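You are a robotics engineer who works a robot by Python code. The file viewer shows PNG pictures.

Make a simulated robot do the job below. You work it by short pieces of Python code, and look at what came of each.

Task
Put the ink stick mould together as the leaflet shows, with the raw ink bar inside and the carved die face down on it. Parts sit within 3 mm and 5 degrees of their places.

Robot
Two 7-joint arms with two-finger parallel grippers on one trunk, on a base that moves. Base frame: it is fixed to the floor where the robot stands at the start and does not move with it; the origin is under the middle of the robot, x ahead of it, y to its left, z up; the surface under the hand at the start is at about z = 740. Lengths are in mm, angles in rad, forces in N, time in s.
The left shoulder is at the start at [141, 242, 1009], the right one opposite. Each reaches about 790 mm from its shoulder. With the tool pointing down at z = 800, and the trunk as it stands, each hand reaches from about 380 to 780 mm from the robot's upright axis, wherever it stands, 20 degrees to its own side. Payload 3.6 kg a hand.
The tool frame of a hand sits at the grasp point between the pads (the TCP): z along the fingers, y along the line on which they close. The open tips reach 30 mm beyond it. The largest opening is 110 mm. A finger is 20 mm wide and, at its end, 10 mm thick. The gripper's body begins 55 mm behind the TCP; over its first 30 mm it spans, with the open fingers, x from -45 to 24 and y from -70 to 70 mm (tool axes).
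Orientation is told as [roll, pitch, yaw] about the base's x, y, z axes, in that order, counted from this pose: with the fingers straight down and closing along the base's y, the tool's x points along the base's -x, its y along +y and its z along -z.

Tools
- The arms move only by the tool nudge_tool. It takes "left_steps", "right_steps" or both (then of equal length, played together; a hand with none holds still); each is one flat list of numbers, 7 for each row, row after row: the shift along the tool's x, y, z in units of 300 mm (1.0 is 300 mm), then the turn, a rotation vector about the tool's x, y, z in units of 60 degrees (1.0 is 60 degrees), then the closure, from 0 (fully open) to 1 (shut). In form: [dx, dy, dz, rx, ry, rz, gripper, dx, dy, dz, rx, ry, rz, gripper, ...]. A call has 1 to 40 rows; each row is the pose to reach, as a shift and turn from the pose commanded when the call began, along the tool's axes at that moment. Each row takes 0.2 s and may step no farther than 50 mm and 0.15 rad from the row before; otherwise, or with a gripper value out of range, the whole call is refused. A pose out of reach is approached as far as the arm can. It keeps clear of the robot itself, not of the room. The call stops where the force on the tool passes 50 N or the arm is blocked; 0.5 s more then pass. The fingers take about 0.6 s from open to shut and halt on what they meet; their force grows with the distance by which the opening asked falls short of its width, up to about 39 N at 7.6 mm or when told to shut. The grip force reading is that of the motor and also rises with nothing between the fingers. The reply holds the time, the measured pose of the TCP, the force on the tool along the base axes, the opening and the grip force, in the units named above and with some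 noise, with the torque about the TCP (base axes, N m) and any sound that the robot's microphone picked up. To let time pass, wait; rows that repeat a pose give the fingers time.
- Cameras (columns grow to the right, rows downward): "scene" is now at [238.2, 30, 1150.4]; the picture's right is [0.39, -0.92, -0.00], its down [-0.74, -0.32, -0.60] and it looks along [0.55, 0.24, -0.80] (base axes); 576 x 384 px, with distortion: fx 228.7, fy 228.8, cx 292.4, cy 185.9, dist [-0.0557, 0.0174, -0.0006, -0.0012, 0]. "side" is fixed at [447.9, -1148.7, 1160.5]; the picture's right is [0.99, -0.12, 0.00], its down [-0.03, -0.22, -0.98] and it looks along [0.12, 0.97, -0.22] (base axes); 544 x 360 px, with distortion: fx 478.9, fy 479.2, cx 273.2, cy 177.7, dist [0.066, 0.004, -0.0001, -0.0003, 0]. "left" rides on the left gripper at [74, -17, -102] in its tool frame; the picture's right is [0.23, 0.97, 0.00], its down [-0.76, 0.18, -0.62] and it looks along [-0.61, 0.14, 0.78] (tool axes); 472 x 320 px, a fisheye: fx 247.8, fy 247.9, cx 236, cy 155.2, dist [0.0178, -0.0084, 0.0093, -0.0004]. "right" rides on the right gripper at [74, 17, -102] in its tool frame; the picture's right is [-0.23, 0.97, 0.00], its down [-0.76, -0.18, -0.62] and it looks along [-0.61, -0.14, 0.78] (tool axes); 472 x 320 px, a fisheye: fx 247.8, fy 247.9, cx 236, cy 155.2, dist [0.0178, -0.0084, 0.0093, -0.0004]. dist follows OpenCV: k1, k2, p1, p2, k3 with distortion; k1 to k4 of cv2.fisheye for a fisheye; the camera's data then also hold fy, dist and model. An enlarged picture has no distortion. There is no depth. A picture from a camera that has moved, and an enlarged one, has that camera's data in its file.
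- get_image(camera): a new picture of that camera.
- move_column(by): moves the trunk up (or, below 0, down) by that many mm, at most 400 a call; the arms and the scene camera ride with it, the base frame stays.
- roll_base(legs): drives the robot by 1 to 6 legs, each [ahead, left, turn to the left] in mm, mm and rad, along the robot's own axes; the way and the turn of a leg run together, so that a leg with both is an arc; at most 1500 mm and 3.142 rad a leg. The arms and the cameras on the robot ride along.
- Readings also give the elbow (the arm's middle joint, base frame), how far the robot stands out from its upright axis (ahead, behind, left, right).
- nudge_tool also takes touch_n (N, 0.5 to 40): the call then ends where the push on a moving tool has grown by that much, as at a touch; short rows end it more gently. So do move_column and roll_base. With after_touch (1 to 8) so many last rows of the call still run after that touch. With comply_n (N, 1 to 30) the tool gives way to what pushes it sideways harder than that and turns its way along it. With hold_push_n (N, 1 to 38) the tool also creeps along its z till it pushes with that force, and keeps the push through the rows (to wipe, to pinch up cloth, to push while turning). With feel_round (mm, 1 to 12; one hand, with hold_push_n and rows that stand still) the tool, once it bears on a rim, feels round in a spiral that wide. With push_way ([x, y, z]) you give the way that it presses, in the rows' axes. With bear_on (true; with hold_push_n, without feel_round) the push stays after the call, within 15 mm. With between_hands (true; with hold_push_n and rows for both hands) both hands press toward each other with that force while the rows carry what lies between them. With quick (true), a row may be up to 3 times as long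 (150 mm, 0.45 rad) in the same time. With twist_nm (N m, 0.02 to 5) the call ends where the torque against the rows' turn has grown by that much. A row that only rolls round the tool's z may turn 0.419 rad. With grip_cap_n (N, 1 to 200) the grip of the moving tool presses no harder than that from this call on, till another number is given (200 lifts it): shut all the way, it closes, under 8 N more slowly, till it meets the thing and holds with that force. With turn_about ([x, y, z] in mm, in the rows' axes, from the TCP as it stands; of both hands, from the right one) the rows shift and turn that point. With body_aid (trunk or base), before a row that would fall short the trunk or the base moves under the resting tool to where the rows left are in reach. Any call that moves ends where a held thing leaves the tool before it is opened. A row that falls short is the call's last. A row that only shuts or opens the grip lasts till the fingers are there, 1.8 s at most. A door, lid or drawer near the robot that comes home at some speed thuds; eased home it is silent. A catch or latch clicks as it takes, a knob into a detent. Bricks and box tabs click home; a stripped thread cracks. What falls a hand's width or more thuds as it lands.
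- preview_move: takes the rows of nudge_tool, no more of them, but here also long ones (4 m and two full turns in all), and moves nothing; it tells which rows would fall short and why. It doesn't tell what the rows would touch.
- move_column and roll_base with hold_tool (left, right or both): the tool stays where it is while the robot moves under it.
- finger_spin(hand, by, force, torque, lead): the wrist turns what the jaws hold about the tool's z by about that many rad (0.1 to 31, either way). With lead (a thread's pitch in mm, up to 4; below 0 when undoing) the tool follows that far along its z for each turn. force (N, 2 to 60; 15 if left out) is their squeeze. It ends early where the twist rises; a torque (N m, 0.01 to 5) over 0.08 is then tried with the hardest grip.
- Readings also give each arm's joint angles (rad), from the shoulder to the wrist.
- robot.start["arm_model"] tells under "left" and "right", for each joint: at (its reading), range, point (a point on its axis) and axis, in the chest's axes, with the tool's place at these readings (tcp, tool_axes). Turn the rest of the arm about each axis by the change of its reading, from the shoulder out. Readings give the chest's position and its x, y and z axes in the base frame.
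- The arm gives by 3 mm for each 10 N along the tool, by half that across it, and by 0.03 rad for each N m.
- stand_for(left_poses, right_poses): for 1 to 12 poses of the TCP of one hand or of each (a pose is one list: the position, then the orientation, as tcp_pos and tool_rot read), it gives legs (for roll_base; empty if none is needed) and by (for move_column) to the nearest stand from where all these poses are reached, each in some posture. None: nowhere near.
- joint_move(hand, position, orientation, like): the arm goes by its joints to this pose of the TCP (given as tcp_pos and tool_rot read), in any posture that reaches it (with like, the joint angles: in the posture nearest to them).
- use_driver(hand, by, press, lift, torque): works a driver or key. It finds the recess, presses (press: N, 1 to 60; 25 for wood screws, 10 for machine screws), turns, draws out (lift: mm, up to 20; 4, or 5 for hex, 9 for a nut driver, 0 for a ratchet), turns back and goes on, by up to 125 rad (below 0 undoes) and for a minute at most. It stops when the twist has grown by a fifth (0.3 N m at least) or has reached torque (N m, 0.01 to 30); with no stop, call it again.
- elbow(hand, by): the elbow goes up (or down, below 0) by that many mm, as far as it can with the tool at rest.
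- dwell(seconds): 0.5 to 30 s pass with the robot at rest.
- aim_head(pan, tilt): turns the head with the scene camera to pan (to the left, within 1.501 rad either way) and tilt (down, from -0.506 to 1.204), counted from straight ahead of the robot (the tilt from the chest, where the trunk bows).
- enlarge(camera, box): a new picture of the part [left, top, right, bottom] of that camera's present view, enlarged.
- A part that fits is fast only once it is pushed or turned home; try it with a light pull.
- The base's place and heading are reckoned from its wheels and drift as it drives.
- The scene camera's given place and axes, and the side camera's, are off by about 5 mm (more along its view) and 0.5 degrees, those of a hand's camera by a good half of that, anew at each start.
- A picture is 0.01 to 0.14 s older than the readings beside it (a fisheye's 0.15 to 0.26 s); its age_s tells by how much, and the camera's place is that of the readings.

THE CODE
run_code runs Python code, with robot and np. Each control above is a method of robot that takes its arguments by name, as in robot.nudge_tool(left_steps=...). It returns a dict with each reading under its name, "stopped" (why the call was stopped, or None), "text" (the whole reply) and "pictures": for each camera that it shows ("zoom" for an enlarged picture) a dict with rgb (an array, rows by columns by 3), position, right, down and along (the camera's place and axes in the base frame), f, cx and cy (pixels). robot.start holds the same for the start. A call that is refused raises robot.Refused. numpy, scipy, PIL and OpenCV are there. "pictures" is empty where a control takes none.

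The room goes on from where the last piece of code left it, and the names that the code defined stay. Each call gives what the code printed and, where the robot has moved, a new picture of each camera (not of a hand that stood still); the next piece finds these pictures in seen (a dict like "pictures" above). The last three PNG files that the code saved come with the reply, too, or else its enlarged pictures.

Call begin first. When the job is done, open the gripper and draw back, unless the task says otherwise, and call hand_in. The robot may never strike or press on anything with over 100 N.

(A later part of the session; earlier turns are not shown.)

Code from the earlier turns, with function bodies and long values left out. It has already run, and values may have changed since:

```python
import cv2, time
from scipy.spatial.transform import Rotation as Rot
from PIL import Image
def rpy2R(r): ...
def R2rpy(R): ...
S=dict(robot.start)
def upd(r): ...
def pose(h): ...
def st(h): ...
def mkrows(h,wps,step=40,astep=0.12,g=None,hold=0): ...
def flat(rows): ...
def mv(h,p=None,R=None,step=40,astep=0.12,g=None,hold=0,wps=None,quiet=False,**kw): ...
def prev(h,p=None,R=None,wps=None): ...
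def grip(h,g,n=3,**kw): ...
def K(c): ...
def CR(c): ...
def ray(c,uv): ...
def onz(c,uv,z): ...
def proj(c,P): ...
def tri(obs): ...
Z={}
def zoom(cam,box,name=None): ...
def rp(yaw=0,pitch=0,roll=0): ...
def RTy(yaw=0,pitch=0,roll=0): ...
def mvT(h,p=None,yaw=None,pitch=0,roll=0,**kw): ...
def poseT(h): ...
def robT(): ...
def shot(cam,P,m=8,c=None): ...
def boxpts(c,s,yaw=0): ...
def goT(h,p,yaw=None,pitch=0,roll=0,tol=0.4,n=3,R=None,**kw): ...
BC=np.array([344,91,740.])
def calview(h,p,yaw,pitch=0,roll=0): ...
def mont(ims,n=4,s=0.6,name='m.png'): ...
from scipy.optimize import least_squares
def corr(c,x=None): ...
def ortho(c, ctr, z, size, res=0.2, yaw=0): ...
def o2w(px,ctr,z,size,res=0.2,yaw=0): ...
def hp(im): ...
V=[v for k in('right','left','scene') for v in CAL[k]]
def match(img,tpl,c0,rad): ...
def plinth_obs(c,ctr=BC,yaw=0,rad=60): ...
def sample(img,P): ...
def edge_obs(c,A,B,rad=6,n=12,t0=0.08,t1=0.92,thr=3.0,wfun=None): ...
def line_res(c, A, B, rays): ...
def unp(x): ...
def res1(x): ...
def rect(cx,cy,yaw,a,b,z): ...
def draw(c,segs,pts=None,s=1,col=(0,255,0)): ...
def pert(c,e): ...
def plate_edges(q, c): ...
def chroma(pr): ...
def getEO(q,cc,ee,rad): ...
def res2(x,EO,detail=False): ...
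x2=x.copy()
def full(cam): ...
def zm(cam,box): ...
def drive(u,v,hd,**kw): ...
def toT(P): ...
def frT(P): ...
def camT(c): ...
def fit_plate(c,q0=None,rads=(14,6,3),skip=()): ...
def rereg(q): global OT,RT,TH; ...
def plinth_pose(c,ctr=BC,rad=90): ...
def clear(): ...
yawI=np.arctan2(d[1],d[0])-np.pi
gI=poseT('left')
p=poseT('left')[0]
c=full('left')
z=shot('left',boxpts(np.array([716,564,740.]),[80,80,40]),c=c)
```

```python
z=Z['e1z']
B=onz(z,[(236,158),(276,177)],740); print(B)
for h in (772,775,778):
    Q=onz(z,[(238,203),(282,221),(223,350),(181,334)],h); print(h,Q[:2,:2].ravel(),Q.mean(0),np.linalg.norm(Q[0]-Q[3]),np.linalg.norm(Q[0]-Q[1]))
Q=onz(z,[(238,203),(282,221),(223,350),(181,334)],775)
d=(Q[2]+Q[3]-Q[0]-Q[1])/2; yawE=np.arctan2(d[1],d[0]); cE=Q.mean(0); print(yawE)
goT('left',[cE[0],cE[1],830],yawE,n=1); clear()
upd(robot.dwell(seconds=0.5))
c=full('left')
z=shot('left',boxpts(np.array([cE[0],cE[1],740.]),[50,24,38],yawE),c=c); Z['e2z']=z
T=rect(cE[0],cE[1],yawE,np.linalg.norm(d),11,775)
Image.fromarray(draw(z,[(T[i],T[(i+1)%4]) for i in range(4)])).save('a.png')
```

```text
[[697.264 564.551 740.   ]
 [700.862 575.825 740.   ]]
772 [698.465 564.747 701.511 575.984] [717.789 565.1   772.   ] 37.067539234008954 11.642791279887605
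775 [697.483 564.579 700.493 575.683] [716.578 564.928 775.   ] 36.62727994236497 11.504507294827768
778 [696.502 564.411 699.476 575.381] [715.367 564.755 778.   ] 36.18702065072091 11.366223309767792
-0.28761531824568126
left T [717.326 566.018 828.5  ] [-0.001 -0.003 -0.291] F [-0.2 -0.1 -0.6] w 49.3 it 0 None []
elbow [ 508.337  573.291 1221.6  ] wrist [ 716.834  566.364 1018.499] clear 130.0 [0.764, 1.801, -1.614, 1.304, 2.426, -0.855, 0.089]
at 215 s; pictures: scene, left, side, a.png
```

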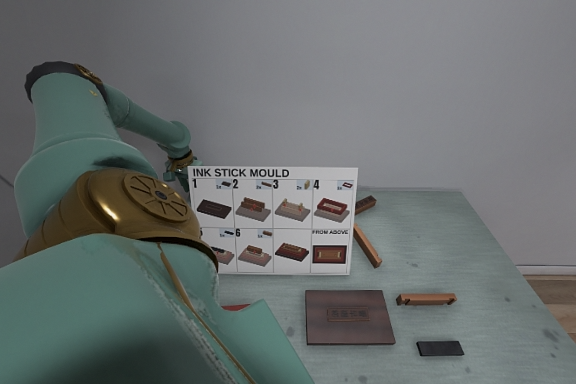

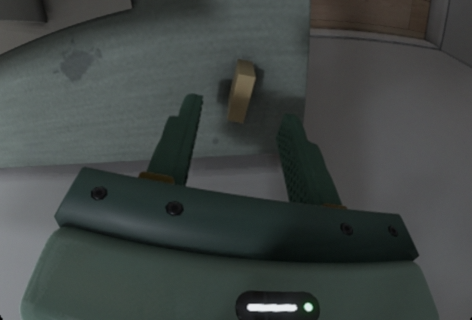

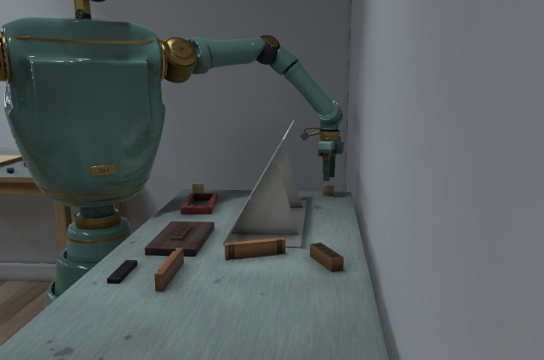

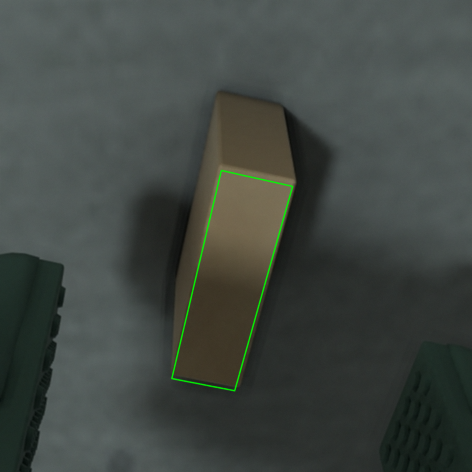

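```python
goT('left',[cE[0]-0.5,cE[1],788],yawE,n=0,step=6,touch_n=4); clear()
assert not S['stopped']
grip('left',1.0,n=3,grip_cap_n=20)
gE=poseT('left'); print(gE)
p=gE[0]
goT('left',[p[0],p[1]+3,850],yawE,n=0,step=20); clear()
goT('left',[690,565,1060],yawE,n=0); clear()
goT('left',[695,330,1085],-1.57,n=0); clear()
r=upd(robot.elbow(hand='left',by=float(1180-S['left_elbow'][2]))); clear()
goT('left',[480,200,1085],-1.0,n=0); clear()
```

```text
left T [714.658 566.054 789.4  ] [ 0.007 -0.003 -0.29 ] F [-0.9 -0.1 -0.5] w 49.3 it 0 None []
elbow [ 517.828  564.912 1194.4  ] wrist [713.731 564.943 979.394] clear 111.0 [0.749, 1.702, -1.686, 1.222, 2.464, -0.77, 0.024]
left pos [822.  402.5 790.2] rot [ 0.009  0.001 -0.504] F [-0.3  0.8  1.3] T [-0.02  0.02  0.  ] w 11.3 gf 18.1 stop None
(array([715.809, 566.406, 790.2  ]), array([ 0.009,  0.001, -0.29 ]))
left T [714.14  566.555 848.3  ] [ 0.001  0.001 -0.282] F [-0.2  0.8 -0.1] w 11.3 it 0 None []
elbow [ 502.918  578.46  1235.9  ] wrist [ 714.269  566.32  1038.3  ] clear 139.0 [0.749, 1.855, -1.571, 1.351, 2.417, -0.89, 0.127]
left T [ 689.908  570.714 1058.5  ] [-0.007  0.004 -0.291] F [0.4 0.3 0. ] w 11.3 it 0 None []
elbow [ 420.624  597.45  1348.8  ] wrist [ 691.018  571.77  1248.494] clear 279.0 [0.747, 2.297, -1.234, 1.557, 2.616, -1.391, 0.288]
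left T [ 697.721  327.546 1084.5  ] [ 0.005 -0.007 -1.573] F [ 0.  -0.2 -0.4] w 11.3 it 0 None []
elbow [ 509.441  547.438 1287.6  ] wrist [ 696.775  328.879 1274.493] clear 279.0 [0.456, 1.925, -0.358, 1.717, 2.461, -1.796, -0.047]
elbow [ 527.795  547.735 1188.1  ] wrist [ 696.601  327.825 1274.796] clear 208.0 [1.686, 1.637, -1.23, 1.716, 2.51, -2.379, 0.36]
left T [ 479.109  198.482 1085.9  ] [-0.001  0.004 -1.002] F [0.2 0.6 0.3] w 11.3 it 0 None []
elbow [ 575.036  457.292 1190.9  ] wrist [ 479.678  197.944 1275.898] clear 191.0 [1.728, 1.318, -1.175, 2.347, 2.735, -2.349, 1.894]
at 231 s; pictures: scene, left, side
```

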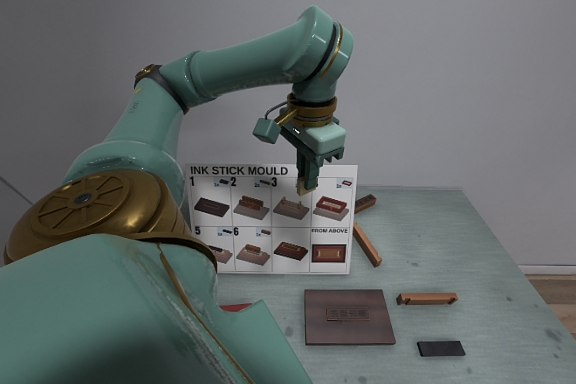

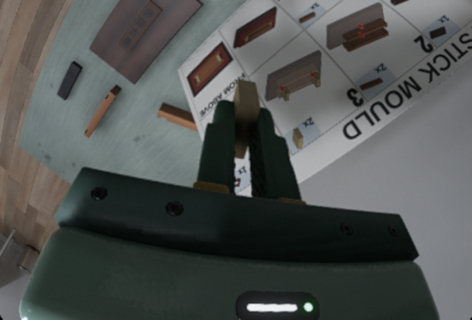

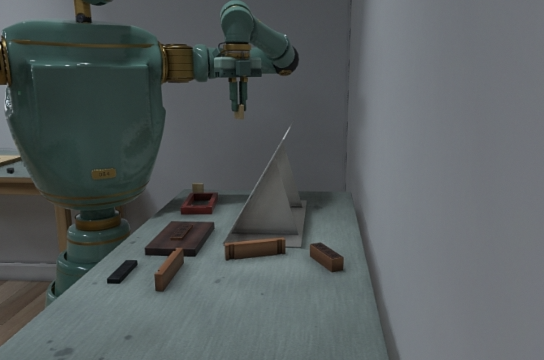

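```python
p=poseT('right')[0]
mv('right',frT(p+[0,0,50]))
drive(-50,0,0.7)
drive(15,0,robT()[1])
upd(robot.aim_head(pan=-0.7,tilt=0.75))
c=shot('scene',boxpts(BC,[150,230,18]))
q_,sc=plinth_pose(c); print(q_,sc)
print(toT(S['right_elbow']),S['right_joint angles'],poseT('right'))
```

```text
right pos [ -36.  -187.4 1069.6] rot [-0.003 -0.006 -1.155] F [ 0.1 -0.2 -0.7] T [-0.01  0.   -0.01] w 110.0 gf 0.0 stop None
None (array([-42.365,   1.385]), np.float64(0.7475564481746491)) [428.0, 308.0, 605.0, 595.0] [  -3.027  456.972 1085.1  ] [ 440.839   32.399 1070.3  ]
None (array([12.292, -0.575]), np.float64(0.743556448174649)) [429.0, 313.0, 605.0, 596.0] [  50.755  455.742 1086.3  ] [ 498.555   30.487 1068.5  ]
[349.87   90.592  -0.002 119.5   199.2   758.43 ] [0.94, 0.94, 0.94, 0.94]
[ 502.352 -257.858 1259.2  ] [2.499, 1.199, -2.147, 2.234, -1.866, 1.862, -2.789] (array([ 497.45 ,   30.862, 1069.3  ]), array([-0.002, -0.005,  0.754]))
at 243 s; pictures: scene, right, left, side, 314_zoom.png
```

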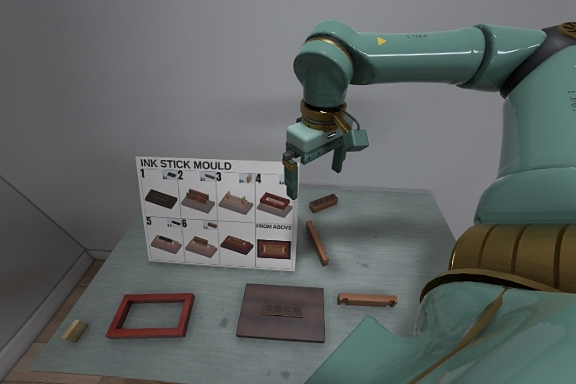

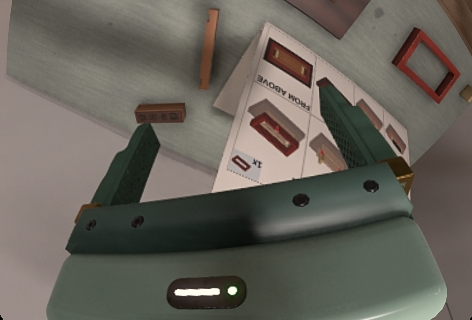

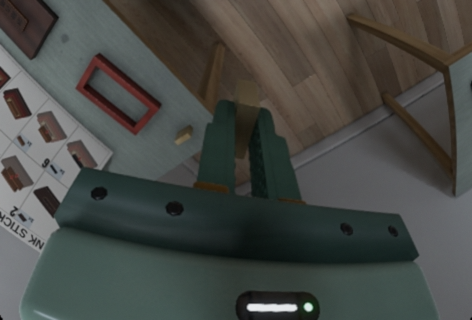

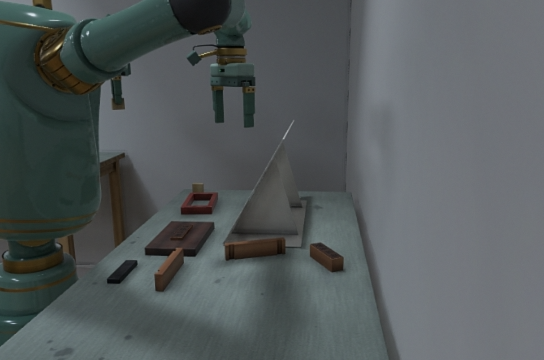

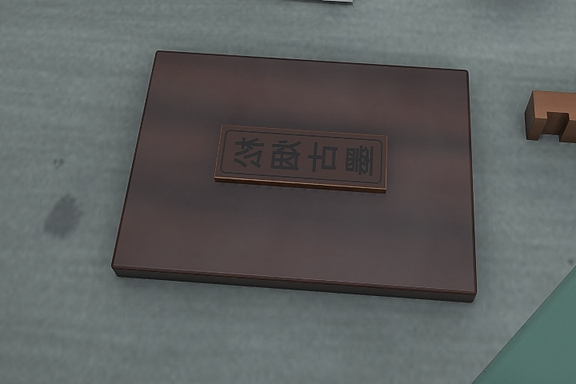

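```python
rereg(q_)
def fingermask(c):
    im=cv2.GaussianBlur(c['rgb'].astype(np.float32),(0,0),1.5)
    R_,G_,B_=im[...,0],im[...,1],im[...,2]
    m=((G_>R_*1.28+1)&(G_<75)).astype(np.uint8)
    m=cv2.morphologyEx(m,cv2.MORPH_OPEN,np.ones((5,5),np.uint8))
    return cv2.dilate(m,np.ones((9,9),np.uint8))>0
def prism(poly,z0,z1,T):
    """poly: ccw 2D polygon; T=(R,p). returns edges (A,B,n1,n2)"""
    R,p=T; n=len(poly); E=[]; poly=np.array(poly,float)
    W=lambda a,z: R@np.r_[a,z]+p
    N=[]
    for i in range(n):
        d=poly[(i+1)%n]-poly[i]; N.append(R@np.r_[d[1],-d[0],0]/np.linalg.norm(d))
    up=R[:,2]
    for i in range(n):
        a,b=poly[i],poly[(i+1)%n]
        E.append((W(a,z1),W(b,z1),N[i],up,'top'))
        E.append((W(a,z0),W(b,z0),N[i],-up,'bot'))
        E.append((W(a,z0),W(a,z1),N[i],N[i-1],'ver'))
    return E
def TT(x,y,z,yaw,rx=0,ry=0): return (Rot.from_euler('xyz',[rx,ry,yaw]).as_matrix(),np.array([x,y,z],float))
def rpoly(L,W): return [(-L/2,-W/2),(L/2,-W/2),(L/2,W/2),(-L/2,W/2)]
def boxE(q): return prism(rpoly(q[3],q[4]),0,q[5],TT(q[0],q[1],q[6],q[2]))   # x,y,yaw,L,W,H,z0
def hidden(c,P,occ):
    # occ: list of (R,p,lo,hi)
    h=np.zeros(len(P),bool)
    for R,p,lo,hi in occ:
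        o=(c['position']-p)@R; d=(P-p)@R-o; d[np.abs(d)<1e-9]=1e-9
        t1=(np.array(lo)+0.15-o)/d; t2=(np.array(hi)-0.15-o)/d
        tn=np.minimum(t1,t2).max(1); tf=np.maximum(t1,t2).min(1)
        h|=(tn<tf)&(tn<0.999)&(tf>0)
    return h
def vis(c,e,minang=0.06):
    A,B,n1,n2=e[:4]; v=c['position']-(A+B)/2; v/=np.linalg.norm(v)
    return max(n1@v,n2@v)>minang
def fitmodel(cams,model,q0,sig,rads=(10,5,3),kinds=('top','ver','bot'),occ=None,thr=2.5,dens=3.0,show='fit.png',fm=True,scale=0.25,ss=1):
    q0=np.array(q0,float); q=q0.copy(); sig=np.array(sig,float); fr=sig>0
    for rad in rads:
        obs=[]; E=model(q); oc=occ(q) if occ else []
        for ci,c in enumerate(cams):
            if '_m' not in c: c['_m']=fingermask(c)
            for k,e in enumerate(E):
                if e[4] not in kinds or not vis(c,e): continue
                L=np.linalg.norm(e[1]-e[0]); mg=min(0.3,1.5/L)
                o=edge_obs(c,e[0],e[1],rad,int(np.clip(L/dens,3,25)),mg,1-mg,thr=thr)
                if not o: continue
                ts=np.array([a[0] for a in o]); uv=np.array([a[1] for a in o])
                keep=~hidden(c,e[0]+ts[:,None]*(e[1]-e[0]),oc)
                if fm and c['cam'] in('left','right','scene'): keep&=~c['_m'][uv[:,1].round().astype(int),uv[:,0].round().astype(int)]
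                if keep.sum()>=2: obs.append((ci,k,ray(c,uv[keep]),uv[keep]))
        def f(y):
            qq=q.copy(); qq[fr]=q0[fr]+y*sig[fr]; E=model(qq)
            r=np.concatenate([line_res(cams[ci],E[k][0],E[k][1],rr) for ci,k,rr,_ in obs])/(scale*max(1,rad/4))
            return np.r_[np.sign(r)*np.sqrt(np.log1p(r*r)),y]
        s=least_squares(f,(q[fr]-q0[fr])/sig[fr]); q[fr]=q0[fr]+s.x*sig[fr]
    sd=np.zeros(len(q)); sd[fr]=np.sqrt(np.diag(np.linalg.inv(s.jac.T@s.jac)))*sig[fr]
    if show:
        E=model(q); ims=[]
        for ci,c in enumerate(cams):
            ims.append(draw(c,visegs(c,E,occ(q) if occ else []),[p for o in obs if o[0]==ci for p in o[3]],s=ss))
        mont(ims,min(3,len(ims)),1,show)
    print('fit',q,'sd',sd,'n',sum(len(o[2]) for o in obs),'med',np.median(np.abs(s.fun[:-fr.sum()])).round(2))
    return q
def visegs(c,E,oc=()):
    out=[]
    for e in E:
        if not vis(c,e,0): continue
        if not len(oc): out.append((e[0],e[1])); continue
        ts=np.linspace(0,1,21); P=e[0]+ts[:,None]*(e[1]-e[0]); h=hidden(c,P,oc)
        out+=[(P[i],P[i+1]) for i in range(20) if not(h[i] or h[i+1])]
    return out
def look(h,P,m=8):
    upd(robot.dwell(seconds=0.5)); return shot(h,P,m)
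def bp(q,m=6): return boxpts(np.array([q[0],q[1],q[6]]),[q[3]+m,q[4]+m,q[5]+2],q[2])
qD=np.array([702,-21,-1.054,97,28,28,740])
goT('right',[600,-80,1050],-0.3,n=0)
goT('right',[660,-60,900],-0.3,n=0); d1=look('right',bp(qD,20))
goT('right',[702,-21,850],-1.054,n=0); d2=look('right',bp(qD,20))
print(toT(S['right_elbow']))
qD=fitmodel([d1,d2],boxE,qD,[5,5,.1,3,2,3,2],rads=(25,12,6,3))
```

```text
right T [ 598.354  -78.395 1050.8  ] [-0.001 -0.    -0.305] F [-0.5  0.1  0.2] w 110.0 it 0 None []
right T [661.583 -58.629 897.8  ] [ 0.    -0.004 -0.293] F [-0.1  0.3 -0.2] w 110.0 it 0 None []
right T [702.592 -23.995 852.5  ] [-0.006  0.001 -1.061] F [ 0.4  0.5 -0.3] w 110.0 it 0 None []
[ 531.098 -218.854 1165.5  ]
fit [706.07  -19.325  -1.054  98.812  28.504  30.785 737.556] sd [0.05  0.048 0.001 0.115 0.07  0.245 0.221] n 193 med 0.6
at 250 s; pictures: scene, right, side, fit.png
```

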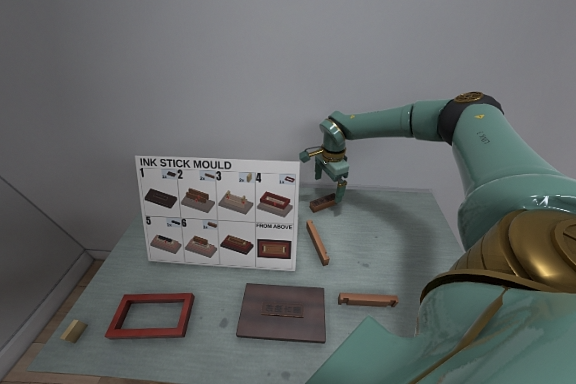

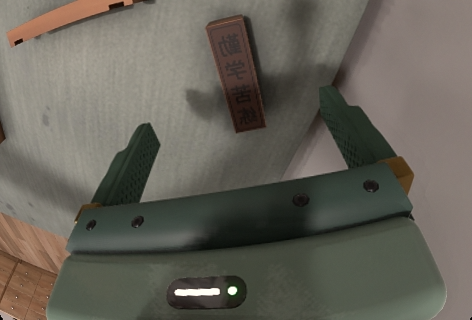

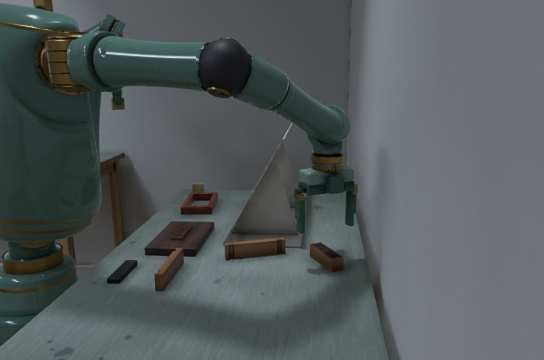

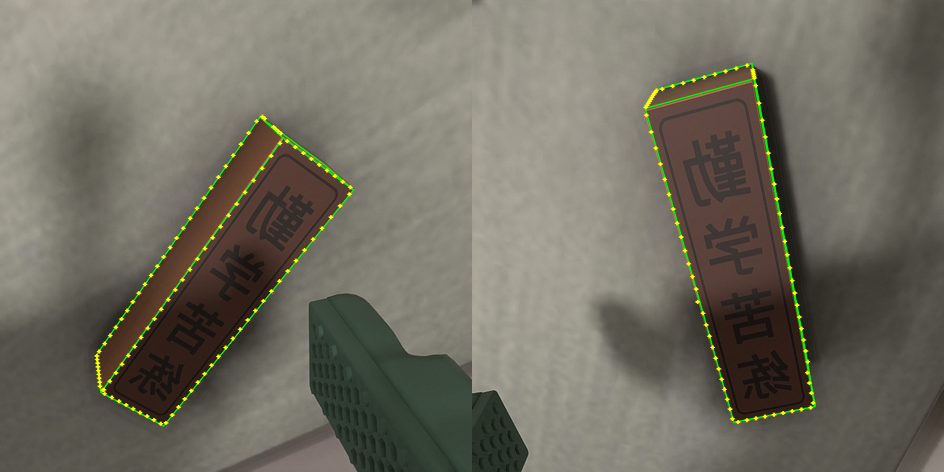

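```python
grip('right',0.5,n=2)
goT('right',[qD[0],qD[1],810],qD[2],n=1,step=20)
goT('right',[qD[0],qD[1],778],qD[2],n=0,step=6,touch_n=4)
assert not S['stopped']
grip('right',1.0,n=3,grip_cap_n=20)
gD=poseT('right'); p=gD[0]; print(gD)
goT('right',[p[0],p[1],850],qD[2],n=0,step=20)
prev('right',wps=[(frT([600,-200,860]),RTy(-1.3)),(frT([400,-300,850]),RTy(-1.57)),(frT([400,-300,778]),RTy(-1.57))])
```

```text
right pos [ 685.3 -174.8  852.4] rot [-0.006  0.002 -1.273] F [-0.3  0.4  0.5] T [-0.03  0.01  0.  ] w 54.7 gf 0.0 stop None
right T [705.866 -18.871 810.   ] [-0.001 -0.003 -1.051] F [ 0.4 -0.2 -0.4] w 54.7 it 0 None []
right T [705.606 -18.621 777.1  ] [-0.001 -0.003 -1.051] F [0.1 0.2 0.2] w 54.7 it 0 None []
right pos [ 689.4 -172.1  777.4] rot [-0.001  0.002 -1.267] F [-0.2  0.9  1.1] T [ 0.03 -0.03 -0.02] w 28.1 gf 18.6 stop None
(array([705.982, -20.791, 777.4  ]), array([-0.001,  0.002, -1.05 ]))
right T [706.437 -20.997 849.3  ] [ 0.001  0.001 -1.06 ] F [-1.1  0.2 -0.6] w 28.1 it 0 None []
every row is in reach
at 257 s; pictures: scene, right, side
```

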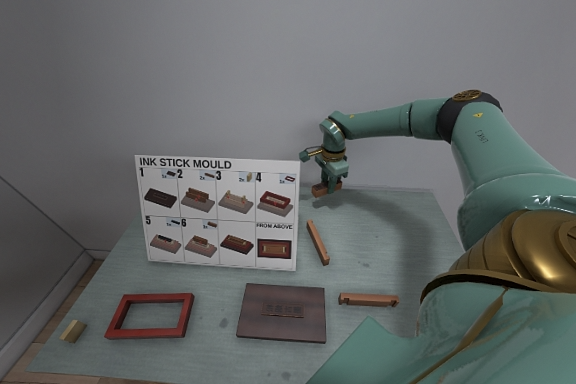

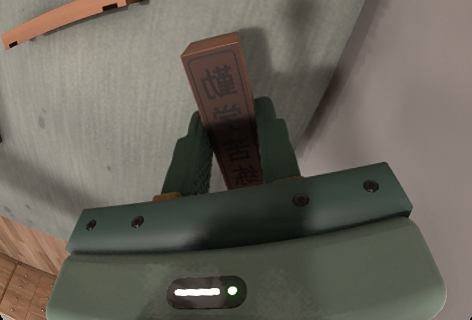

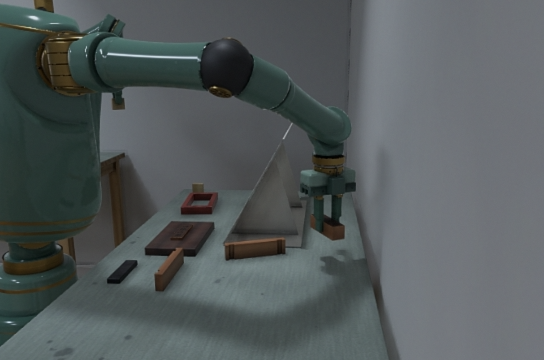

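```python
goT('right',[600,-200,860],-1.3,n=0)
goT('right',[390,-300,850],-1.57,n=0)
goT('right',[390,-300,792],-1.57,n=0)
goT('right',[390,-300,768],-1.57,n=0,touch_n=3,step=3)
assert S['stopped']
grip('right',0.5,n=3)
p=poseT('right')[0]; print(p)
goT('right',[p[0],p[1],860],-1.57,n=0,step=25)
def cheekpoly(L,W,gi,gw,gd):
    # long axis x, grooves on the +y side
    return [(-L/2,-W/2),(L/2,-W/2),(L/2,W/2),(gi+gw,W/2),(gi+gw,W/2-gd),(gi,W/2-gd),(gi,W/2),(-gi,W/2),(-gi,W/2-gd),(-gi-gw,W/2-gd),(-gi-gw,W/2),(-L/2,W/2)]
def cheekE(q): return prism(cheekpoly(q[3],q[4],q[7],q[8],q[9]),0,q[5],TT(q[0],q[1],q[6],q[2]))
def cheekO(q):
    R,p=TT(q[0],q[1],q[6],q[2]); L,W,H=q[3:6]; gi,gw,gd=q[7:10]
    return [(R,p,[-L/2,-W/2,0],[L/2,W/2-gd,H]),(R,p,[-gi,0,0],[gi,W/2,H]),(R,p,[gi+gw,0,0],[L/2,W/2,H]),(R,p,[-L/2,0,0],[-gi-gw,W/2,H])]
qA=np.array([544,8,0.36-np.pi,140,16,35,740,50,12.5,4.5])
goT('right',[500,-90,900],0.6,n=0); a1=look('right',bp(qA,20))
goT('right',[530,0,870],0.36,n=0); a2=look('right',bp(qA,20))
print(toT(S['right_elbow']),S['right_joint angles'])
qA=fitmodel([a1,a2],cheekE,qA,[5,5,.1,3,2,3,2,2,2,2],rads=(16,10,5,3),occ=cheekO)
```

```text
right T [ 598.86  -199.215  861.2  ] [ 0.003 -0.003 -1.303] F [-0.2  0.3  0.1] w 28.1 it 0 None []
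right T [ 392.362 -300.719  852.2  ] [-0.004 -0.005 -1.562] F [ 0.4  0.6 -0.1] w 28.1 it 0 None []
right T [ 389.932 -300.845  789.8  ] [-0.001  0.004 -1.573] F [ 0.3 -0.1  0.1] w 28.1 it 0 None []
right T [ 388.883 -299.335  778.7  ] [ 0.001  0.003 -1.572] F [-0.2 -0.2 -0.1] w 28.1 it 0 stopped in row 6 (right hand): the force on the tool changed by as much as was asked; the commanded pose now lies on the row's line, as far along as the tool got []
right pos [ 319.3 -375.5  777.8] rot [ 0.001  0.003 -1.789] F [ 0.7  0.4 -0.3] T [ 0.02 -0.02  0.  ] w 55.3 gf 0.0 stop None
[ 388.309 -299.052  777.8  ]
right T [ 389.846 -300.454  859.9  ] [ 0.001  0.003 -1.572] F [0.7 0.2 0.2] w 55.3 it 0 None []
right T [497.936 -85.055 900.1  ] [-0.006  0.009  0.605] F [-0.2 -0.1  0.7] w 55.3 it 0 None []
right T [527.875  -0.637 871.5  ] [0.002 0.001 0.365] F [ 0.   0.5 -0.1] w 55.3 it 0 None []
[ 491.858 -282.896 1101.7  ] [0.822, 1.302, -0.949, 2.145, -2.44, 1.766, -2.519]
fit [542.431   8.155  -2.78  138.201  15.669  35.383 742.284  49.192  12.834   3.991] sd [0.062 0.048 0.    0.138 0.066 0.207 0.213 0.08  0.107 0.06 ] n 280 med 0.35
at 273 s; pictures: scene, right, side, fit.png
```

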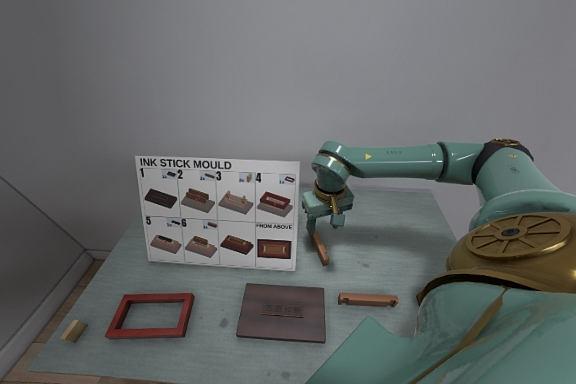

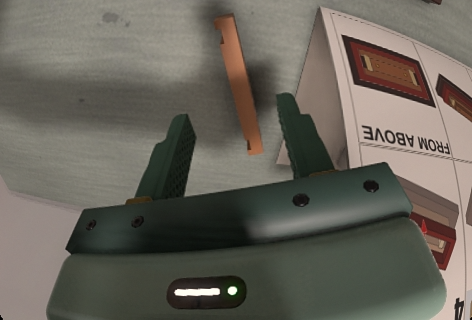

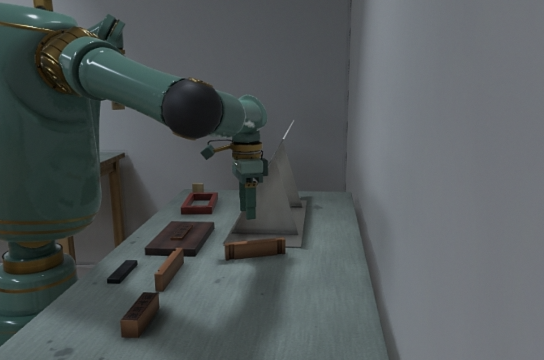

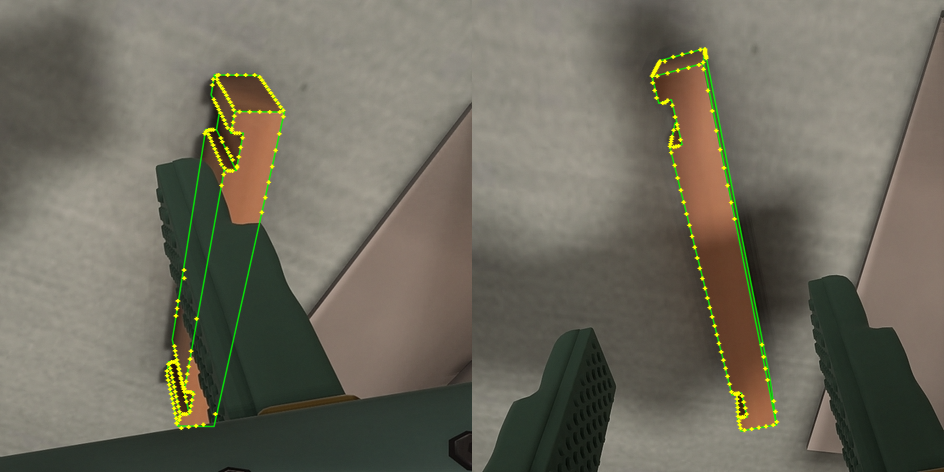

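```python
c=full('right'); s=full('scene')
print(onz(c,[[320,7],[277,163]],741))
v=ray(c,[[345,100],[357,165]])
for vv in v:
    n=np.array([262,0,-145.]); t=(np.array([453,0,740])-c['position'])@n/(vv@n); print(c['position']+t*vv)
for vv in ray(s,[[296,270],[298,161]]):
    t=(np.array([453,0,740])-s['position'])@n/(vv@n); print(s['position']+t*vv)
grip('right',0.62,n=2)
goT('right',[470,-90,900],0.2,n=0)
goT('right',[450,-90,900],-2.78,n=0)
ax=np.array([np.cos(0.36),np.sin(0.36),0]); gp=np.r_[qA[:2],0]-50*ax; print(gp)
goT('right',[gp[0]-10,gp[1]-4,880],qA[2],n=0)
print(toT(S['right_elbow']),S['right_joint angles'])
```

```text
[[454.145  69.3   741.   ]
 [645.274  69.684 741.   ]]
[506.778  71.219 837.171]
[529.13   72.94  877.559]
[456.617  65.557 746.536]
[ 601.453   72.064 1008.239]
right pos [ 520.9 -113.5  872.1] rot [0.001 0.    0.142] F [0.6 0.4 0.5] T [-0.01  0.    0.02] w 42.0 gf 0.0 stop None
right T [471.482 -90.473 900.3  ] [ 0.005 -0.007  0.204] F [ 0.3  0.6 -0.6] w 42.0 it 0 None []
right T [457.625 -94.038 895.8  ] [-0.003 -0.006 -2.128] F [ 0.1  0.3 -0.1] w 42.0 it 0 None ['right hand out of reach, approached as far as the arm can: row 20 (row 20: joint 4 at its end (1 is at the shoulder); short by 3.0 mm and 0.052 rad)']
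[495.636  -9.459   0.   ]
right T [485.551 -13.033 880.   ] [ 0.006 -0.004 -2.778] F [-0.1  0.7 -0.4] w 42.0 it 0 None []
[ 491.051 -296.897 1121.   ] [0.953, 1.381, -1.138, 2.32, -2.421, 1.714, 0.796]
at 281 s; pictures: scene, right, side
```

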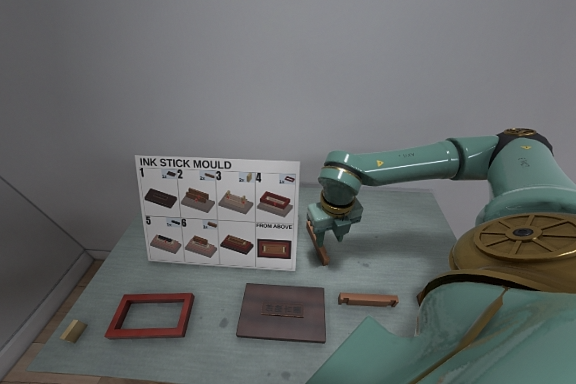

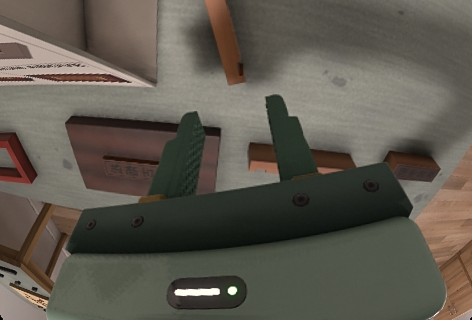

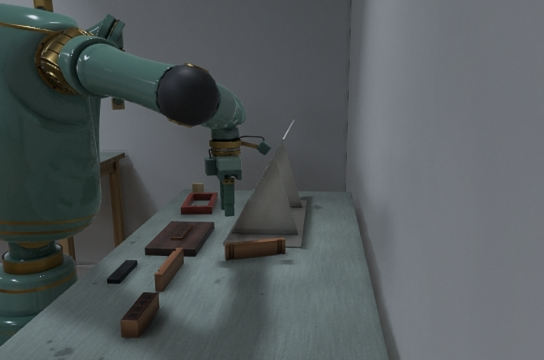

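```python
gp=np.r_[qA[:2],0]-42*ax
goT('right',[gp[0],gp[1],850],qA[2],n=0,step=15)
goT('right',[gp[0],gp[1],786],qA[2],n=0,step=6,touch_n=3)
assert not S['stopped']
zoom('scene',[280,170,370,280])
grip('right',1.0,n=3,grip_cap_n=30)
gA=poseT('right'); p=gA[0]; print(gA)
goT('right',[p[0],p[1],800],qA[2],n=0,step=10)
goT('right',[p[0]+15,p[1]-70,825],qA[2],n=0,step=20)
prev('right',wps=[(frT([470,-157,825]),RTy(-1.57)),(frT([442,-157,820]),RTy(-1.57)),(frT([442,-157,780]),RTy(-1.57))])
```

```text
right T [501.976  -5.319 850.7  ] [-0.003 -0.003 -2.777] F [ 0.6 -0.4 -0.1] w 42.0 it 0 None []
right T [505.855  -7.126 786.5  ] [ 0.     0.005 -2.779] F [0.3 0.3 0.1] w 42.0 it 0 None []
right pos [ 497.9 -116.4  785.3] rot [ 0.002  0.005 -2.996] F [-0.7  0.2  1.3] T [ 0.02 -0.03 -0.03] w 15.2 gf 26.3 stop None
(array([506.983,  -7.595, 785.3  ]), array([ 0.002,  0.005, -2.779]))
right T [504.902  -6.517 801.3  ] [ 0.002  0.004 -2.777] F [ 0.1  0.7 -0.2] w 15.2 it 0 None []
right T [520.996 -78.644 824.6  ] [-0.01  -0.001 -2.786] F [ 0.6  0.5 -1.3] w 15.2 it 0 None []
every row is in reach
at 289 s; pictures: scene, right, side, 358_zoom.png
```

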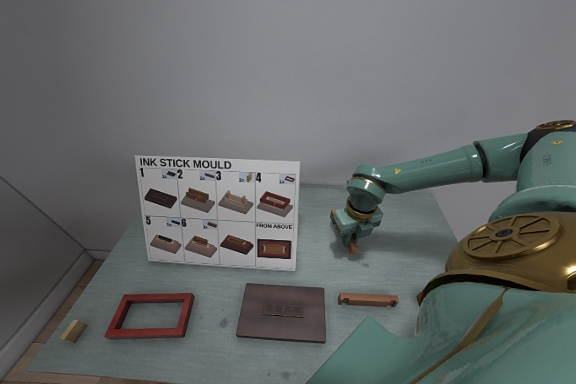

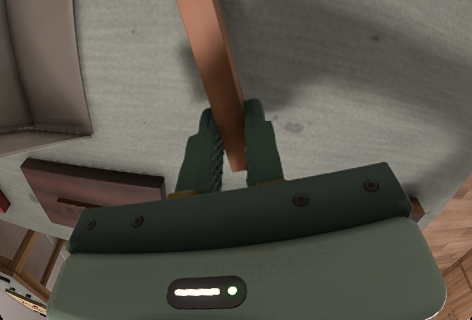

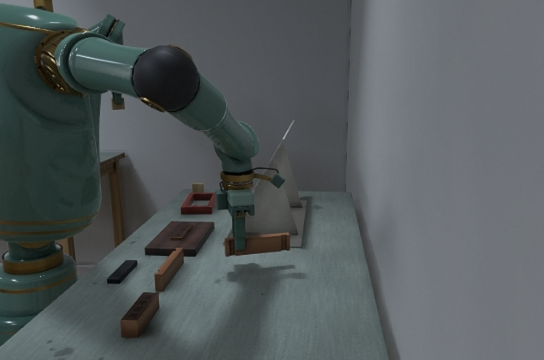

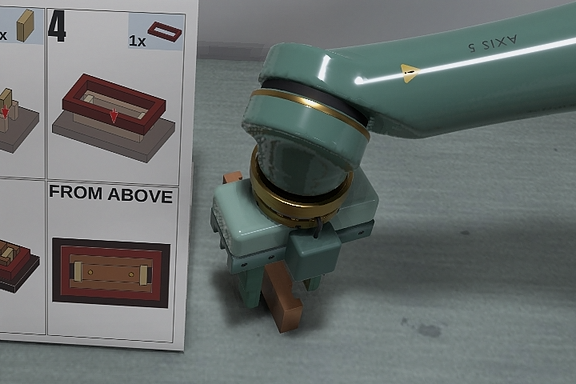

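```python
goT('right',[470,-157,825],-1.57,n=0)
goT('right',[440,-157,798],-1.57,n=0,step=15)
goT('right',[440,-157,776],-1.57,n=0,touch_n=3,step=3)
assert S['stopped']
grip('right',0.65,n=3)
p=poseT('right')[0]; print(p)
goT('right',[p[0],p[1],835],-1.57,n=0,step=20)
goT('right',[500,-120,900],-1.57,n=0)
goT('right',[480,-60,1000],-0.5,n=0)
drive(-100,60,0)
upd(robot.aim_head(pan=0,tilt=0.85))
c=shot('scene',boxpts(BC,[150,230,18]))
q_,sc=plinth_pose(c); print(q_,sc)
```

```text
right T [ 471.483 -155.086  825.8  ] [ 0.    -0.005 -1.569] F [-0.5  0.  -0.4] w 15.2 it 0 None []
right T [ 436.886 -159.329  795.7  ] [-0.001  0.004 -1.572] F [-0.4  0.7 -0.3] w 15.2 it 0 None []
right T [ 442.313 -157.007  786.1  ] [-0.001  0.003 -1.572] F [ 1.  -0.3 -0.6] w 15.1 it 0 stopped in row 5 (right hand): the force on the tool changed by as much as was asked; the commanded pose now lies on the row's line, as far along as the tool got []
right pos [ 401.3 -248.2  786.2] rot [-0.001  0.003 -1.789] F [ 0.8  0.2 -0.4] T [ 0.03  0.   -0.04] w 38.1 gf 0.1 stop None
[ 441.001 -157.091  786.2  ]
right T [ 440.58  -155.648  837.2  ] [ 0.001 -0.003 -1.567] F [-0.7 -0.3  0.5] w 38.1 it 0 None []
right T [ 497.382 -121.119  897.9  ] [-0.002 -0.004 -1.567] F [ 0.1 -0.2 -0.2] w 38.1 it 0 None []
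right T [481.734 -59.851 999.7  ] [ 0.001 -0.002 -0.506] F [ 1.3 -0.2  0.4] w 38.1 it 0 None []
None (array([-94.737,  59.009]), np.float64(0.007838292169008831)) [392.0, 317.0, 605.0, 624.0] [ 238.81   370.258 1085.4  ] [ 207.546 -301.704  999.9  ]
[347.431  91.837   0.003 119.5   199.2   758.43 ] [0.96, 0.95, 0.94, 0.94]
at 304 s; pictures: scene, right, left, side, 374_zoom.png
```

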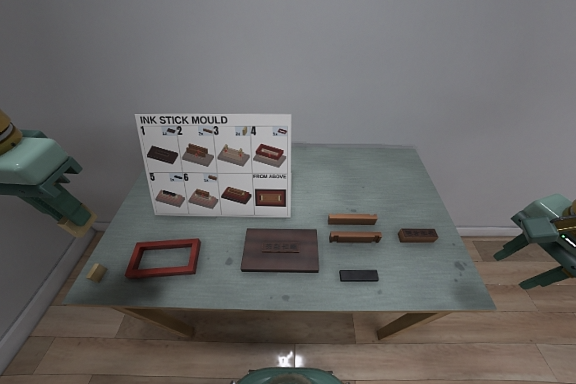

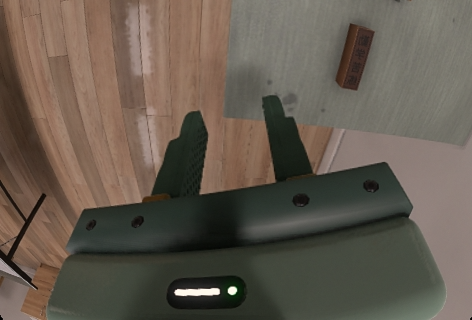

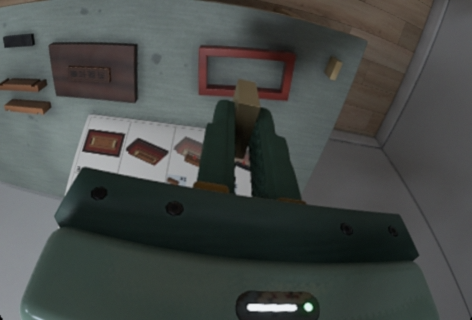

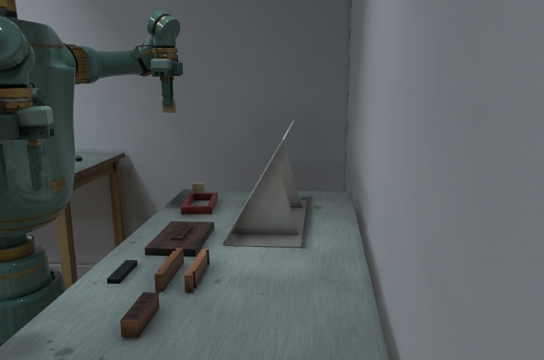

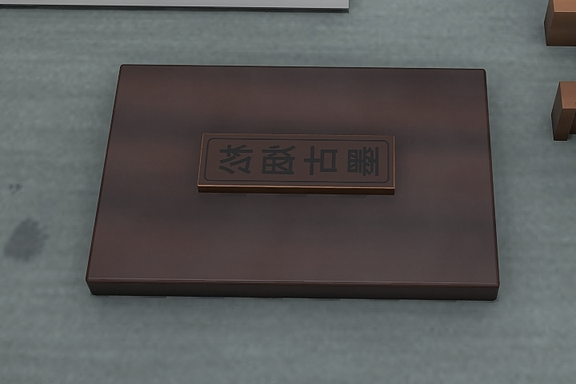

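```python
rereg(q_)
goT('left',[300,330,950],0,n=0)
goT('left',[340,250,810],0,n=0)
goT('left',[340,250,782],0,n=0,touch_n=2.5,step=3)
assert S['stopped']
grip('left',0.65,n=3)
p=poseT('left')[0]; print(p)
goT('left',[p[0],p[1],850],0,n=0,step=20)
grip('left',0.0,n=2)
def frameE(q):
    T=TT(q[0],q[1],q[6],q[2]); return prism(rpoly(q[3],q[4]),0,q[5],T)+prism(rpoly(q[7],q[8])[::-1],0,q[5],T)
def frameO(q):
    R,p=TT(q[0],q[1],q[6],q[2]); L,W,H=q[3:6]; l,w=q[7:9]
    return [(R,p,[-L/2,-W/2,0],[L/2,-w/2,H]),(R,p,[-L/2,w/2,0],[L/2,W/2,H]),(R,p,[-L/2,-W/2,0],[-l/2,W/2,H]),(R,p,[l/2,-W/2,0],[L/2,W/2,H])]
qF=np.array([318,396,1.57+0.09,168,92,23,740,140,62])
FV=[]
for p,yw in [([310,396,930],0),([318,400,930],-1.57),([318,380,900],1.3)]:
    goT('left',p,yw,n=0); FV.append(look('left',bp(qF,10)))
goT('left',[280,400,1000],0,n=0)
FV.append(look('scene',bp(qF,10)))
qF=fitmodel(FV[:3],frameE,qF,[5,5,.1,3,3,3,1,3,3],rads=(16,10,5,3),occ=frameO)
qP=fitmodel([corr(v[2]) if False else pert(corr(v[2]),x2[33:].reshape(-1,6)[k]) for k,v in enumerate(V[:11])],boxE,[347.5,91.9,np.pi/2,98,28.5,9.6,758.4],[1,1,.01,2,2,1,0],rads=(6,3),kinds=('top',),show='a.png',fm=False)
```

```text
left T [298.016 328.025 949.3  ] [-0.005 -0.003 -0.004] F [-1.4 -0.5 -0.6] w 11.3 it 0 None []
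left T [342.715 251.404 811.7  ] [0.001 0.    0.004] F [-0.3  0.2 -0.9] w 11.3 it 0 None []
left T [340.868 250.489 788.6  ] [ 0.001  0.    -0.006] F [0.4 0.8 1.7] w 11.3 it 0 stopped in row 9 (left hand): the force on the tool changed by as much as was asked; the commanded pose now lies on the row's line, as far along as the tool got []
left pos [391.2 171.2 788.1] rot [ 0.001  0.    -0.221] F [0.2 0.9 0. ] T [-0.02 -0.05 -0.04] w 38.0 gf 0.0 stop None
[341.204 250.357 788.1  ]
left T [341.293 250.888 851.8  ] [-0.001 -0.002  0.005] F [-0.7  0.2  0. ] w 38.0 it 0 None []
left pos [391.6 171.3 851.7] rot [-0.001  0.    -0.21 ] F [ 0.  -0.2 -0.4] T [-0.04  0.    0.  ] w 110.2 gf 0.1 stop None
left T [311.653 395.802 930.8  ] [-0.001  0.     0.004] F [-0.8  0.   0.2] w 110.2 it 0 None []
left T [316.657 400.069 926.2  ] [-0.001  0.001 -1.573] F [-0.8 -0.7  0.4] w 110.2 it 0 None []
left T [318.243 378.306 902.1  ] [ 0.002 -0.001  1.302] F [0.4 0.  0.1] w 110.2 it 0 None []
left T [279.282 400.598 998.1  ] [-0.002  0.    -0.002] F [-0.3 -0.1  0.8] w 110.2 it 0 None []
fit [314.491 401.382   1.671 171.664  92.379  23.756 737.357 143.483  64.115] sd [0.025 0.03  0.    0.111 0.087 0.138 0.133 0.084 0.063] n 597 med 0.74
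fit [347.57   91.804   1.572  98.624  28.791   9.436 758.4  ] sd [0.017 0.024 0.001 0.053 0.034 0.046 0.   ] n 726 med 0.46
at 328 s; pictures: scene, left, side, fit.png, a.png
```

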